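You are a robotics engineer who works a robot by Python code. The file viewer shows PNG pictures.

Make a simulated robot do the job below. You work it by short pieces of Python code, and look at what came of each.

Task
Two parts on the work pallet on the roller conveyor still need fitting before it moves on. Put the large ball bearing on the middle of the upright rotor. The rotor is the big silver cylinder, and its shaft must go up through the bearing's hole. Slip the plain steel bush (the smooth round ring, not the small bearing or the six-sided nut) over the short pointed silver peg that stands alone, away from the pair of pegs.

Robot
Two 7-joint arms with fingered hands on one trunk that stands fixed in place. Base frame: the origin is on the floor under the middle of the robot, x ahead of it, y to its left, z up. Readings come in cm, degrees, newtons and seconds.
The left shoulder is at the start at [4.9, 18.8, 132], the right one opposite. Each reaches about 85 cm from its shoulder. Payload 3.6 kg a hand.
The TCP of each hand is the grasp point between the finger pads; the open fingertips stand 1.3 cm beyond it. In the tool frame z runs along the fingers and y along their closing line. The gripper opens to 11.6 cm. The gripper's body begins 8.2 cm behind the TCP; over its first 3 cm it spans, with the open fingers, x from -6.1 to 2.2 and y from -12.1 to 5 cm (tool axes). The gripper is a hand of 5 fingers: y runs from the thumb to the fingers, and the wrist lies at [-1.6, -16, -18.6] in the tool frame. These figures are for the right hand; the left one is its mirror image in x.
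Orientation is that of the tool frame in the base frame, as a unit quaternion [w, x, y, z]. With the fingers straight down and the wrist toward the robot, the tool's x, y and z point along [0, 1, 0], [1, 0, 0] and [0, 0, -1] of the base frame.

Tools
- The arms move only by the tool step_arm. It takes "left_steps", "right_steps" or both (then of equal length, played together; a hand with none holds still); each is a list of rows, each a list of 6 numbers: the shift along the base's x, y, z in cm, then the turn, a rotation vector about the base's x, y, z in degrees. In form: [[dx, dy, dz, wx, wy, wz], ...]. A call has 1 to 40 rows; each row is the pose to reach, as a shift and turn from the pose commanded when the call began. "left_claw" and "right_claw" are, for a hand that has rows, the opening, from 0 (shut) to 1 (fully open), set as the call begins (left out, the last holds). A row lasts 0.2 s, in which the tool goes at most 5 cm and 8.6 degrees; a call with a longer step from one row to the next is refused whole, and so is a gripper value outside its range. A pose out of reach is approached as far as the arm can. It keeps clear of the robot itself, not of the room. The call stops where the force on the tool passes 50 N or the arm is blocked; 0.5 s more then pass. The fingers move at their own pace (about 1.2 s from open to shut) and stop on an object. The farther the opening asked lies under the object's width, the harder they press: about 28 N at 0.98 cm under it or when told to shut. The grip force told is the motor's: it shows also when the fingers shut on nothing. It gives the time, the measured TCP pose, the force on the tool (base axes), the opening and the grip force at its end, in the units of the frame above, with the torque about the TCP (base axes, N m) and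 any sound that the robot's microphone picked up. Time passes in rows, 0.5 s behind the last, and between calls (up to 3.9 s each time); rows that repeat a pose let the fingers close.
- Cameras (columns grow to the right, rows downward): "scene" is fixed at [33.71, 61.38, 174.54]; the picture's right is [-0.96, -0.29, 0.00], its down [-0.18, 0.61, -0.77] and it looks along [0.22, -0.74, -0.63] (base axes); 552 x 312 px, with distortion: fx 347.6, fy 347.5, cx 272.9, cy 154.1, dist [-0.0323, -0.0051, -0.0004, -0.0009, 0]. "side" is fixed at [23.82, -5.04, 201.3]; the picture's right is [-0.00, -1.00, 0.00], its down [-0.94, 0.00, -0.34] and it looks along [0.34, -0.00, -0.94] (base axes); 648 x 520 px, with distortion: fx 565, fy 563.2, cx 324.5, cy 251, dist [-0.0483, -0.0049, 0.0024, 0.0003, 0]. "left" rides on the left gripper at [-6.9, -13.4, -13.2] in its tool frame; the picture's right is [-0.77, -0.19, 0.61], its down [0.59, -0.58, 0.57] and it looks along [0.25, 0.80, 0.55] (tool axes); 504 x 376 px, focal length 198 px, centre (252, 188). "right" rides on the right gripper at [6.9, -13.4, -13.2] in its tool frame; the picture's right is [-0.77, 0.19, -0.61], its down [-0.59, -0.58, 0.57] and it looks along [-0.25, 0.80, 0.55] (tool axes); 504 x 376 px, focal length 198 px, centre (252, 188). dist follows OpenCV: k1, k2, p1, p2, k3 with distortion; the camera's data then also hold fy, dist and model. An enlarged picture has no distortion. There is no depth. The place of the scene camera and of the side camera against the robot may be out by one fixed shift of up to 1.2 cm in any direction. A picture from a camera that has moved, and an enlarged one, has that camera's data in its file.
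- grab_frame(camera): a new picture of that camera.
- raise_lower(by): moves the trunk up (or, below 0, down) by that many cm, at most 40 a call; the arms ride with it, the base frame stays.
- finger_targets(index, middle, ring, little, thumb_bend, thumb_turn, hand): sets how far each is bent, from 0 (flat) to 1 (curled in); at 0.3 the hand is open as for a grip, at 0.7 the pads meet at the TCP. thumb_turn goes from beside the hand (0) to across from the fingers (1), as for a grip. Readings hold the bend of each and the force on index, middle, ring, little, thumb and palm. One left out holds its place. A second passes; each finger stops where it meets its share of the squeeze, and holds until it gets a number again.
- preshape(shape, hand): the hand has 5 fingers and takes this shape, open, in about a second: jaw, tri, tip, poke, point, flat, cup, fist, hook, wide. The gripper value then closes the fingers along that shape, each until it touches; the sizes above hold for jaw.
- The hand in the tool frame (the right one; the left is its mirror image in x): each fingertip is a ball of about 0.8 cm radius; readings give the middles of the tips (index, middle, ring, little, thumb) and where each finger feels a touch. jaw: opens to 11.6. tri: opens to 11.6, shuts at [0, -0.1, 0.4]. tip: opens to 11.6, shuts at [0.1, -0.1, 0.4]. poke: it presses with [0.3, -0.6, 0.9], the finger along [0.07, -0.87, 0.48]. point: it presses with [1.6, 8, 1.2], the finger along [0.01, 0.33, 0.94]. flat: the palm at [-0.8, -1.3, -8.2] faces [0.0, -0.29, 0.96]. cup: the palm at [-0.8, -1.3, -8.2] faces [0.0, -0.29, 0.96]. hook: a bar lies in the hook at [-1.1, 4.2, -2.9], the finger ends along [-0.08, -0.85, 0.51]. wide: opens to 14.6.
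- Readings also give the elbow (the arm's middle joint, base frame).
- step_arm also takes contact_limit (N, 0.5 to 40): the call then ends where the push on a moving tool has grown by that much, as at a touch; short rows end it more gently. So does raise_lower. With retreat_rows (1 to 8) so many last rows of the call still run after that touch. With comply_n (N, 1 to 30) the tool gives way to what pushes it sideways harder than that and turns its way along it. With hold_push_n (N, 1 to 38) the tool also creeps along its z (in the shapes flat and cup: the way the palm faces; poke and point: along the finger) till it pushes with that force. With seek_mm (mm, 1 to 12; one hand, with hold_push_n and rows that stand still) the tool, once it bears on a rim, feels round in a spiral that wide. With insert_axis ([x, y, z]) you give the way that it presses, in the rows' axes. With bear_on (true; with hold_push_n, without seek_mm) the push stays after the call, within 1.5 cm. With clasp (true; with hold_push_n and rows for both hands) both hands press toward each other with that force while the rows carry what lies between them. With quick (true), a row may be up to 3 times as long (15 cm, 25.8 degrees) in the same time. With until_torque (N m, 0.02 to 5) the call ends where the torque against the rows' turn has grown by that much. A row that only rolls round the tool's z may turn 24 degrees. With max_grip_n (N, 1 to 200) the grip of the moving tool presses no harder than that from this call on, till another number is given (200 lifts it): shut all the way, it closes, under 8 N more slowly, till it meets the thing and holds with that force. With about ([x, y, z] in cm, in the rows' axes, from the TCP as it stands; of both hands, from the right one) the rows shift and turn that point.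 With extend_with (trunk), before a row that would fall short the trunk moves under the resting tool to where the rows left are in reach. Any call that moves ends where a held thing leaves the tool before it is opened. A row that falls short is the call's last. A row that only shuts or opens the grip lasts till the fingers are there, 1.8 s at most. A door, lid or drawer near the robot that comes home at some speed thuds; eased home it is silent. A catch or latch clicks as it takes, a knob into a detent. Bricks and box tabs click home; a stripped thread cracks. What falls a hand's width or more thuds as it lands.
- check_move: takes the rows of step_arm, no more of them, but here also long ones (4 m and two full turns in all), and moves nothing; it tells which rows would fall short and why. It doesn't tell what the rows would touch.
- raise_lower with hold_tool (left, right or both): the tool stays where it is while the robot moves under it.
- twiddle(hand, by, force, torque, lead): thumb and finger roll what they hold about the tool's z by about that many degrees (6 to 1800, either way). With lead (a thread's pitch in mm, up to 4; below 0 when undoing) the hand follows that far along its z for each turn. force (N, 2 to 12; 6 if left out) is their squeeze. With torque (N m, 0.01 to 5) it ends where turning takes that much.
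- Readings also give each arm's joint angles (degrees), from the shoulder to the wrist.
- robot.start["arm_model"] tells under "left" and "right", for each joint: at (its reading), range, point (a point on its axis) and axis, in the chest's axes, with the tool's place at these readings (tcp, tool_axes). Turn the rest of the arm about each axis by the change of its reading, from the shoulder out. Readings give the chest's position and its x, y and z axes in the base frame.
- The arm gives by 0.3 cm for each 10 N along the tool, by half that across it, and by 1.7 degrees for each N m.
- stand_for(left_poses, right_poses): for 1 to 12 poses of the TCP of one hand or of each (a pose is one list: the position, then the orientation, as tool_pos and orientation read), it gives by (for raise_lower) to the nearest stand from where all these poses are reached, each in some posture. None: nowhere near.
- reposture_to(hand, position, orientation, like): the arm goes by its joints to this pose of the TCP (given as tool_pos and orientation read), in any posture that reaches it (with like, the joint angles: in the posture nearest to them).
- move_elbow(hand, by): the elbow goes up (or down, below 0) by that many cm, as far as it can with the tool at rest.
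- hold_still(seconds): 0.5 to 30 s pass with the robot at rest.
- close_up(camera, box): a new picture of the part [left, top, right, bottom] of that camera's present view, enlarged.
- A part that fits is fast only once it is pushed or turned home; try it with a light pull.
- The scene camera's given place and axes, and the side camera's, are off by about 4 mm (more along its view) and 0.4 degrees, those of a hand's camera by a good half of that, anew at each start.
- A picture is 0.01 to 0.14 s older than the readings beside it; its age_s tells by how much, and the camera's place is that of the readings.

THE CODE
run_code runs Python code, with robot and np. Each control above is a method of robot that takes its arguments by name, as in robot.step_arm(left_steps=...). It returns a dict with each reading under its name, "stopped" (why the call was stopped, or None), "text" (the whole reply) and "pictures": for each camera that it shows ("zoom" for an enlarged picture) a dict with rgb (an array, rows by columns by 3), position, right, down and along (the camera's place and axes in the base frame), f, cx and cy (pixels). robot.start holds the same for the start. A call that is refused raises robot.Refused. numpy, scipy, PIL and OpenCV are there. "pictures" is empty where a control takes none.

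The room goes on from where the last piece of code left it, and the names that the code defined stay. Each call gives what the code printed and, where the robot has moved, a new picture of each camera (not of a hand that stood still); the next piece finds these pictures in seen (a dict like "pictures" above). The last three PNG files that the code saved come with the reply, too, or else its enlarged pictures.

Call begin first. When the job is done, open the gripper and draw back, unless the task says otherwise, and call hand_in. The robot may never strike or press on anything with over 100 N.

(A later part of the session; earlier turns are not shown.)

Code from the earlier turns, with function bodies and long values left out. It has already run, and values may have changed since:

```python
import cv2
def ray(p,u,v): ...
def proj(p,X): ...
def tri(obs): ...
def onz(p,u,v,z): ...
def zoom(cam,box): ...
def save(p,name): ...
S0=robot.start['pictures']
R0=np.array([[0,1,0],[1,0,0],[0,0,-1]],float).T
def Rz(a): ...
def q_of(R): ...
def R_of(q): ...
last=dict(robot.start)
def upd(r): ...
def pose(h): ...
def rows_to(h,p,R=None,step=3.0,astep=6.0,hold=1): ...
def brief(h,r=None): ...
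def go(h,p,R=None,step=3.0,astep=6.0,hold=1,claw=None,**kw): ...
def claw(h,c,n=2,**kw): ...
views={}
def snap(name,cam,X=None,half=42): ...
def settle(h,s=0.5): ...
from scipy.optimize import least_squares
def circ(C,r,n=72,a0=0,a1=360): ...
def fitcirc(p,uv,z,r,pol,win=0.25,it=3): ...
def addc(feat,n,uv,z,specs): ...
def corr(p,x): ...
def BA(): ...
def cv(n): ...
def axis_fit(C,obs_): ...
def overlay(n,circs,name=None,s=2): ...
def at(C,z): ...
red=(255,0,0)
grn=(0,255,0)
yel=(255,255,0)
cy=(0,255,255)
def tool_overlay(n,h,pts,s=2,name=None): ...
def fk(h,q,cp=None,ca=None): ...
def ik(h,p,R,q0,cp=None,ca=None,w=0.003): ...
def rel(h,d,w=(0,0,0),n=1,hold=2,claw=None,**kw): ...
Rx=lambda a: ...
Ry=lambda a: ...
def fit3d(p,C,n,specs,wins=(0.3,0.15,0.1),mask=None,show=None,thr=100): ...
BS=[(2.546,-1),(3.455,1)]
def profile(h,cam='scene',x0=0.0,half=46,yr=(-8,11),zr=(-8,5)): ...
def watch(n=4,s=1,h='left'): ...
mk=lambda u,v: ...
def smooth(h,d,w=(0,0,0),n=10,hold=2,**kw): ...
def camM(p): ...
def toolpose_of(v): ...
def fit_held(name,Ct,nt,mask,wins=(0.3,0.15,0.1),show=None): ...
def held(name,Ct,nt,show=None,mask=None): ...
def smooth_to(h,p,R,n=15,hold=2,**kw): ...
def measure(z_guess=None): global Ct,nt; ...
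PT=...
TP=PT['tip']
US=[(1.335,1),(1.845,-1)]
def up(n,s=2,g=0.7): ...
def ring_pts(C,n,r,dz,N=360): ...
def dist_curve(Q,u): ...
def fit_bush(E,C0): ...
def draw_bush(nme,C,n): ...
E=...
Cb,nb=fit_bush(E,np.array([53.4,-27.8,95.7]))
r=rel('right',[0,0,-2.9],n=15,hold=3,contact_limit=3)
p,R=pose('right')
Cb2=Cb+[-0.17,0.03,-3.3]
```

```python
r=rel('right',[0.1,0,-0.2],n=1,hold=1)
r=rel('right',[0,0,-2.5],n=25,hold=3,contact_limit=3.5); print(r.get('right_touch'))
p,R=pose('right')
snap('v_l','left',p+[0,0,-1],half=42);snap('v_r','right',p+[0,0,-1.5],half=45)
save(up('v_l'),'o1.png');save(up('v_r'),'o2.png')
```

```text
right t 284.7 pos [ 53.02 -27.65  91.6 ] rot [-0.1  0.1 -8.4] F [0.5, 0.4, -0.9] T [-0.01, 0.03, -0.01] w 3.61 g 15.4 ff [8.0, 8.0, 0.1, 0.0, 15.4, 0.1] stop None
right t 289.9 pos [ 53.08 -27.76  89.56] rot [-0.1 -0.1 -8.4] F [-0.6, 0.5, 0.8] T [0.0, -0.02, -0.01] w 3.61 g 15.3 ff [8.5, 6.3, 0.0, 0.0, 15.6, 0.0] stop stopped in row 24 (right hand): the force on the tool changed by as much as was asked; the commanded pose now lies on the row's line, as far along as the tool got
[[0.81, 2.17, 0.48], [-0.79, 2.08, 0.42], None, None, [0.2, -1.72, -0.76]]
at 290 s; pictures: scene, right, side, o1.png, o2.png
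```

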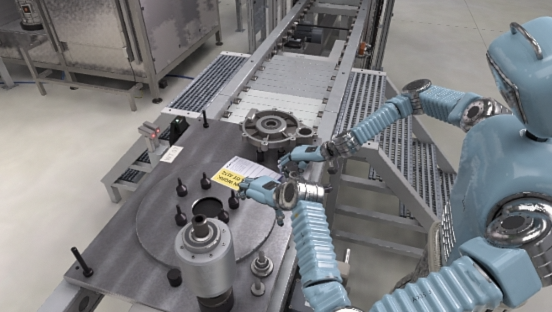

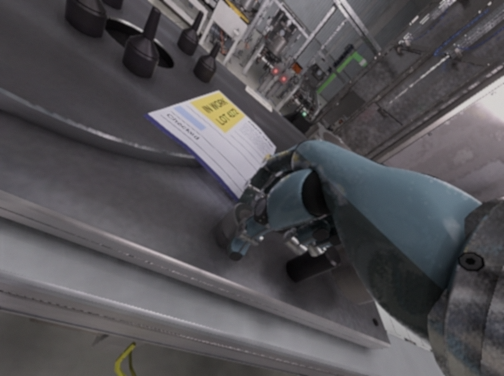

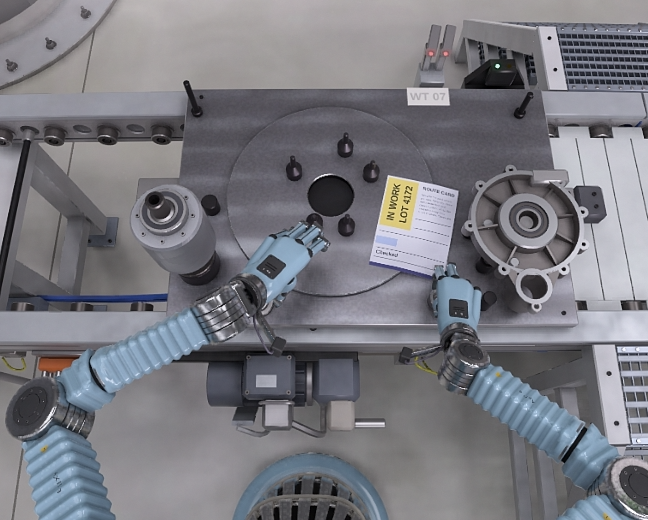

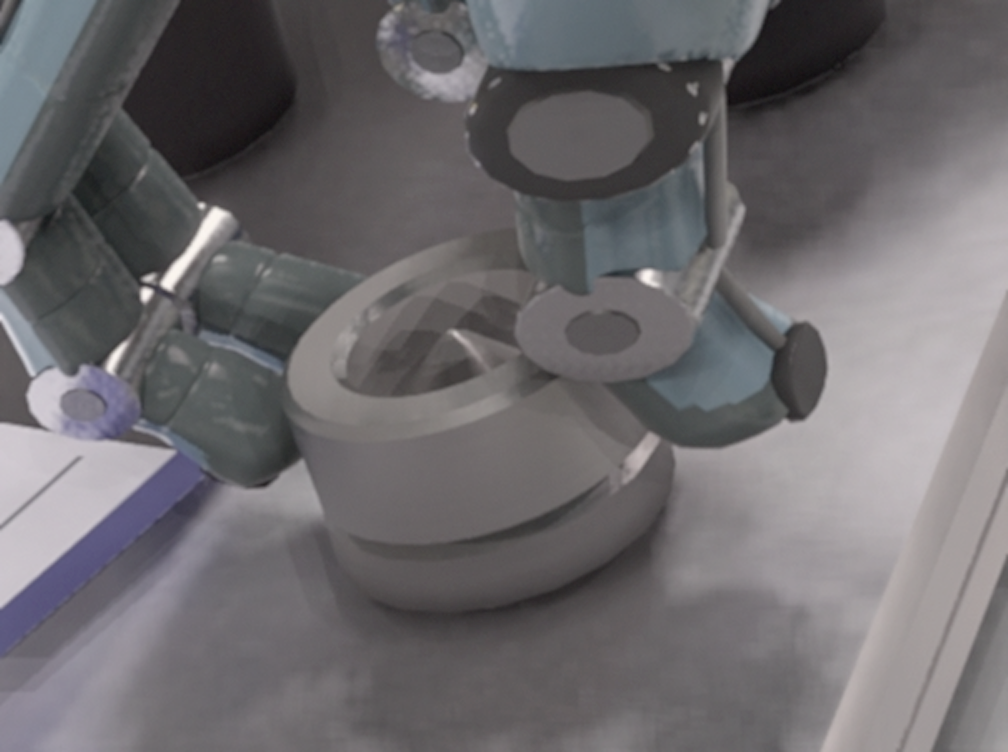

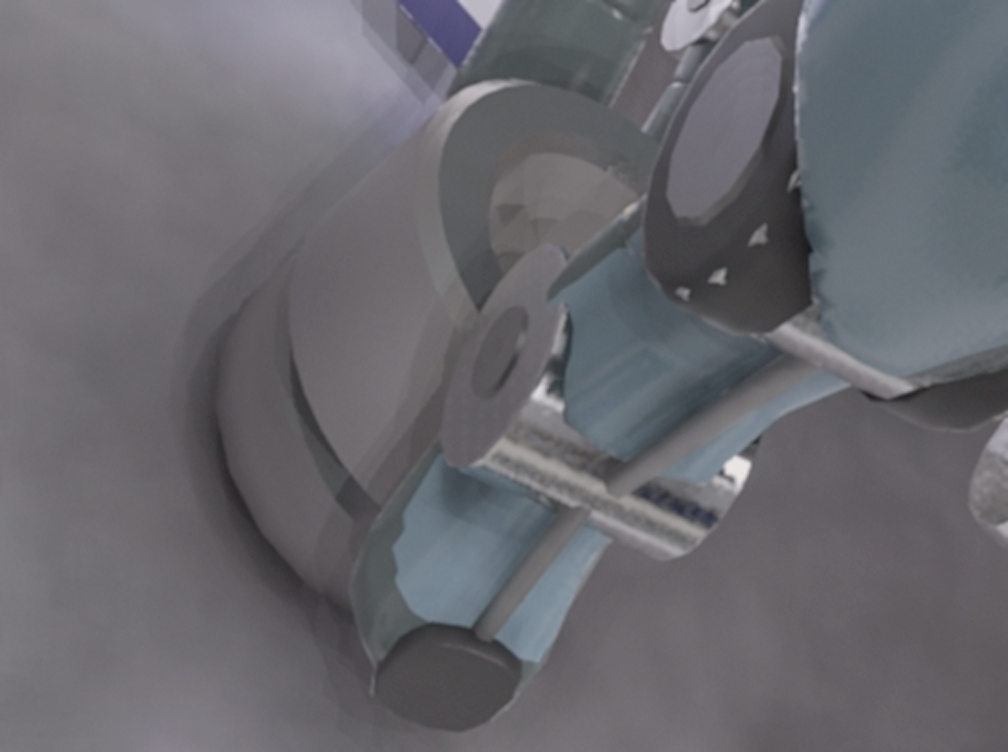

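```python
r=claw('right',0.55,n=8); print(r.get('right_touch'),r['right_fingertips'])
if max(r['right_finger forces'])<1 and r['right_gripper_width']>5.5:
    r=rel('right',[0,0,5],n=10,hold=1,contact_limit=4)
    r=rel('right',[-3,0,13],n=7,hold=2)
snap('e1','left',TP+[0,0,-1],half=42);snap('e2','right',TP+[0,0,-1],half=42)
```

```text
right t 292.6 pos [ 53.05 -27.8   89.53] rot [-0.1  0.1 -8.4] F [-0.6, -0.7, -0.2] T [-0.02, 0.01, 0.03] w 6.54 g 0.1 ff [0.1, 0.1, 0.0, 0.0, 0.0, 0.0] stop None
None [[0.92, 3.95, 0.41], [-0.89, 4.03, 0.51], [-2.65, -2.59, -5.09], [-3.58, -2.9, -5.97], [0.08, -4.07, 0.53]]
right t 294.9 pos [ 53.13 -27.67  94.6 ] rot [-0.1 -0.1 -8.4] F [-0.5, -0.2, 0.2] T [0.04, 0.0, 0.0] w 6.53 g 0.1 ff [0.0, 0.0, 0.0, 0.1, 0.0, 0.0] stop None
right t 296.9 pos [ 49.93 -27.81 107.47] rot [-0.1  0.1 -8.4] F [-0.2, 0.2, -0.6] T [-0.04, 0.0, 0.01] w 6.53 g 0.1 ff [0.1, 0.0, 0.0, 0.0, 0.0, 0.1] stop None
at 297 s; pictures: scene, right, side, 418_zoom.png, 420_zoom.png
```

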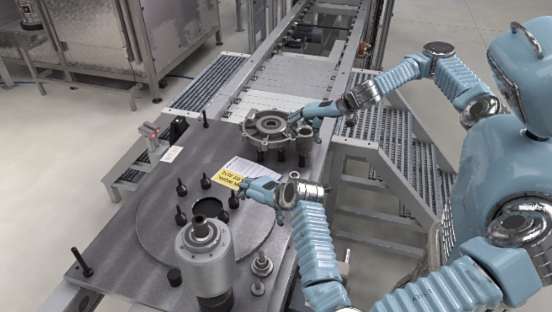

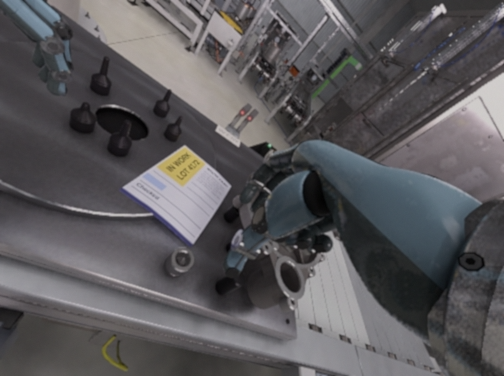

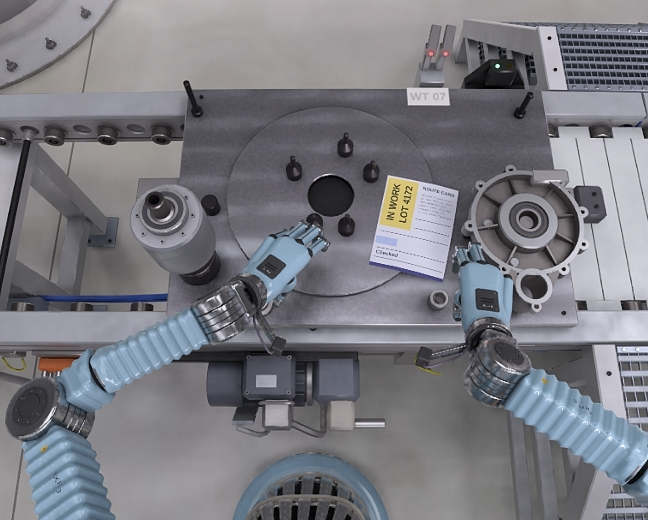

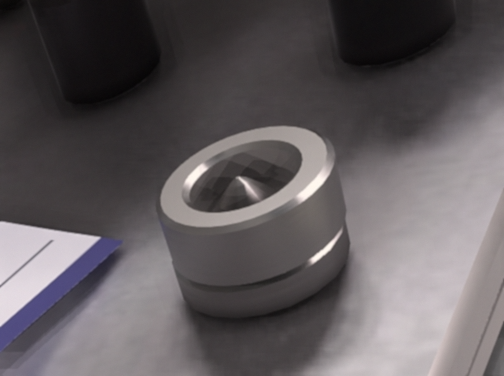

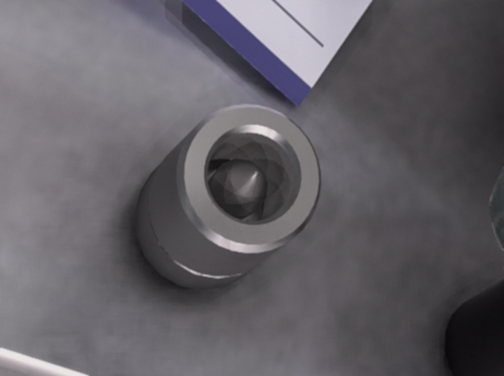

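```python
r=go('right',[42,-38,130],R0,hold=1,claw=1.0)
r=go('left',[49,0,130],Rz(-25)@R0,hold=0)
r=go('left',[42,32,138],Rz(-10)@R0,hold=2,claw=1.0); settle('left',2)
snap('f1','side',PT['shaft']+[0,0,-3],half=54);snap('f2','side',TP,half=54)
print('bearing',fit3d(cv('f1'),at(PT['shaft'],115.15),[0,0,1],BS,thr=60),'shaft',PT['shaft'])
print('bush',fit3d(cv('f2'),at(TP,90.0),[0,0,1],US,thr=60),'tip',TP)
now=snap('f0','side')
d=np.abs(cv2.GaussianBlur(now['rgb'].astype(float),(3,3),0)-cv2.GaussianBlur(S0['side']['rgb'].astype(float),(3,3),0)).max(2)
save(np.clip(d*3,0,255),'o1.png');save(views['f1'],'o2.png');save(views['f2'],'o3.png')
```

```text
right t 299.3 pos [ 42.2  -37.97 129.98] rot [ 0.2 -0.2  0.3] F [-1.0, -0.7, -0.1] T [0.0, -0.02, 0.01] w 10.69 g 0.1 ff [0.1, 0.0, 0.0, 0.1, 0.0, 0.0] stop None
left t 302.1 pos [4.8860e+01 9.0000e-02 1.3011e+02] rot [ -0.1  -0.1 -24.9] F [0.2, -0.5, -0.3] T [0.0, 0.03, -0.01] w 11.59 g 0.0 ff [0.0, 0.0, 0.0, 0.1, 0.0, 0.0] stop None
left t 305.2 pos [ 42.17  32.03 137.93] rot [  0.1   0.1 -10.1] F [-0.5, -0.3, 0.7] T [0.0, 0.0, 0.0] w 11.59 g 0.0 ff [0.1, 0.0, 0.0, 0.0, 0.1, 0.0] stop None
left t 307.4 pos [ 42.16  32.05 137.91] rot [  0.1   0.1 -10.1] F [-0.7, 0.2, -0.6] T [0.01, 0.0, -0.01] w 11.59 g 0.1 ff [0.1, 0.0, 0.0, 0.0, 0.0, 0.0] stop None
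bearing (array([ 61.61060819,  22.1176564 , 115.46235637]), array([6.26194285e-04, 2.24716039e-03, 9.99997279e-01]), 213, 0.005521644282953986) shaft [ 61.48761279  22.26451913 119.84498615]
bush (array([ 53.07620838, -27.57610367,  90.4753459 ]), array([0.00180726, 0.00182424, 0.9999967 ]), 240, 0.005953565455067977) tip [ 53.24564594 -27.71685798  90.10923244]
at 310 s; pictures: scene, right, left, side, o1.png, o2.png, o3.png
```

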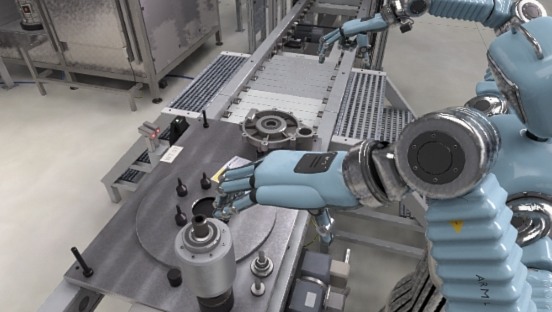

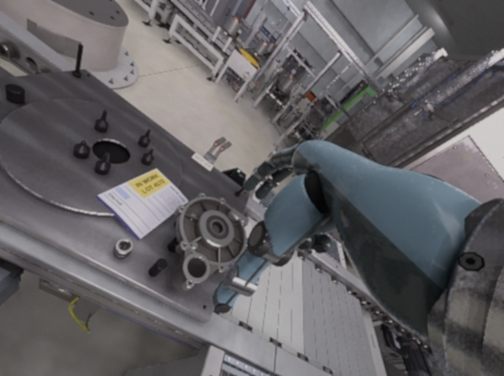

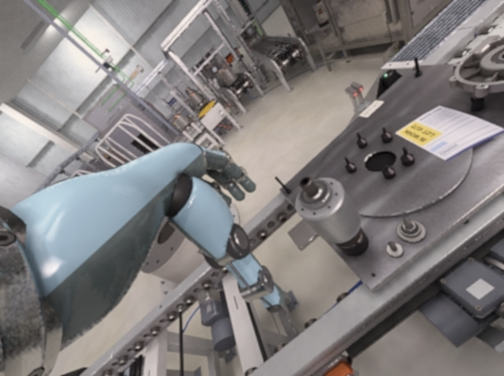

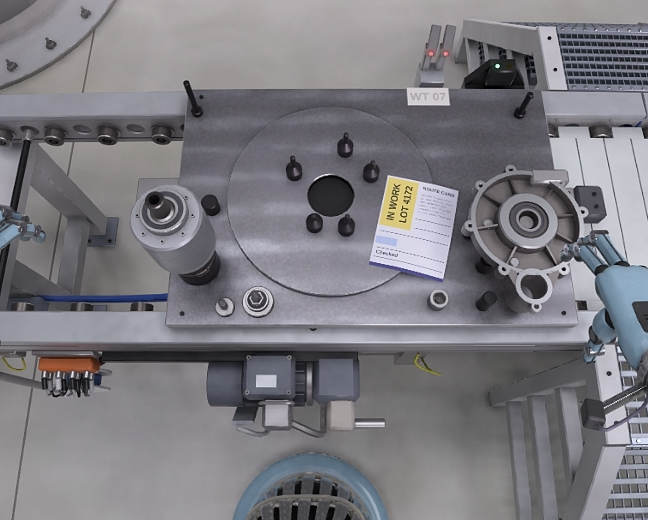

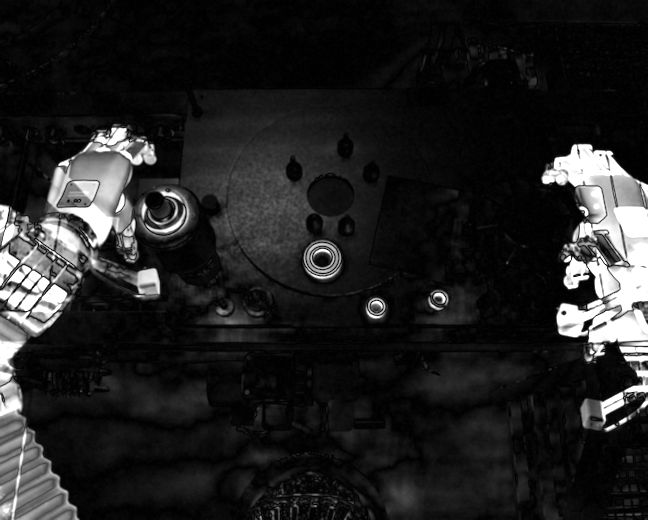

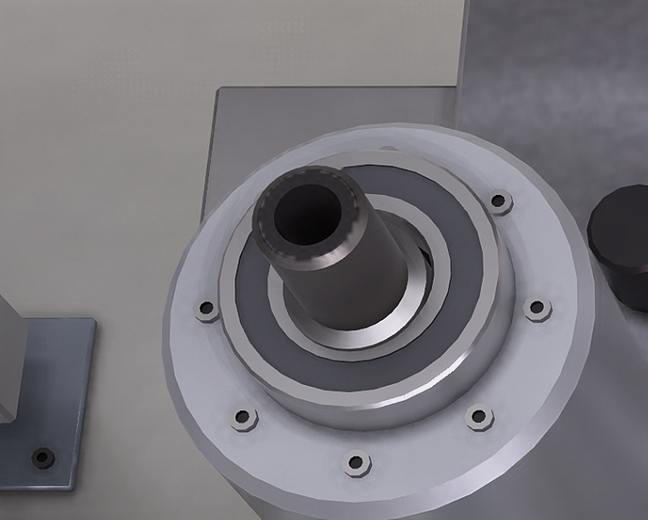

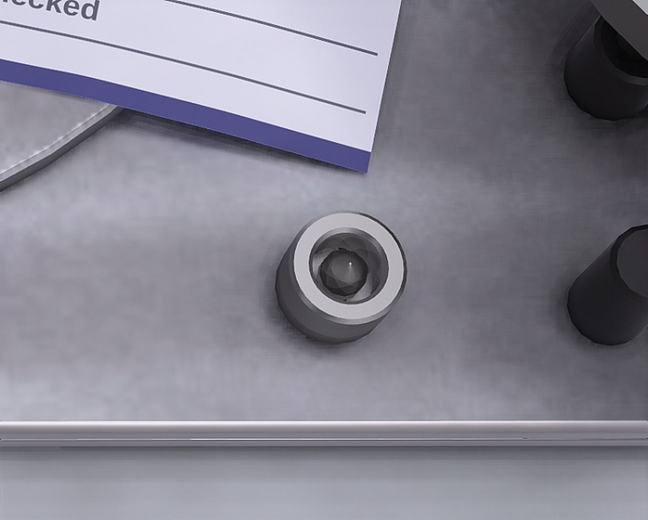

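Request:
hand_in()

```text
Handed in.
```

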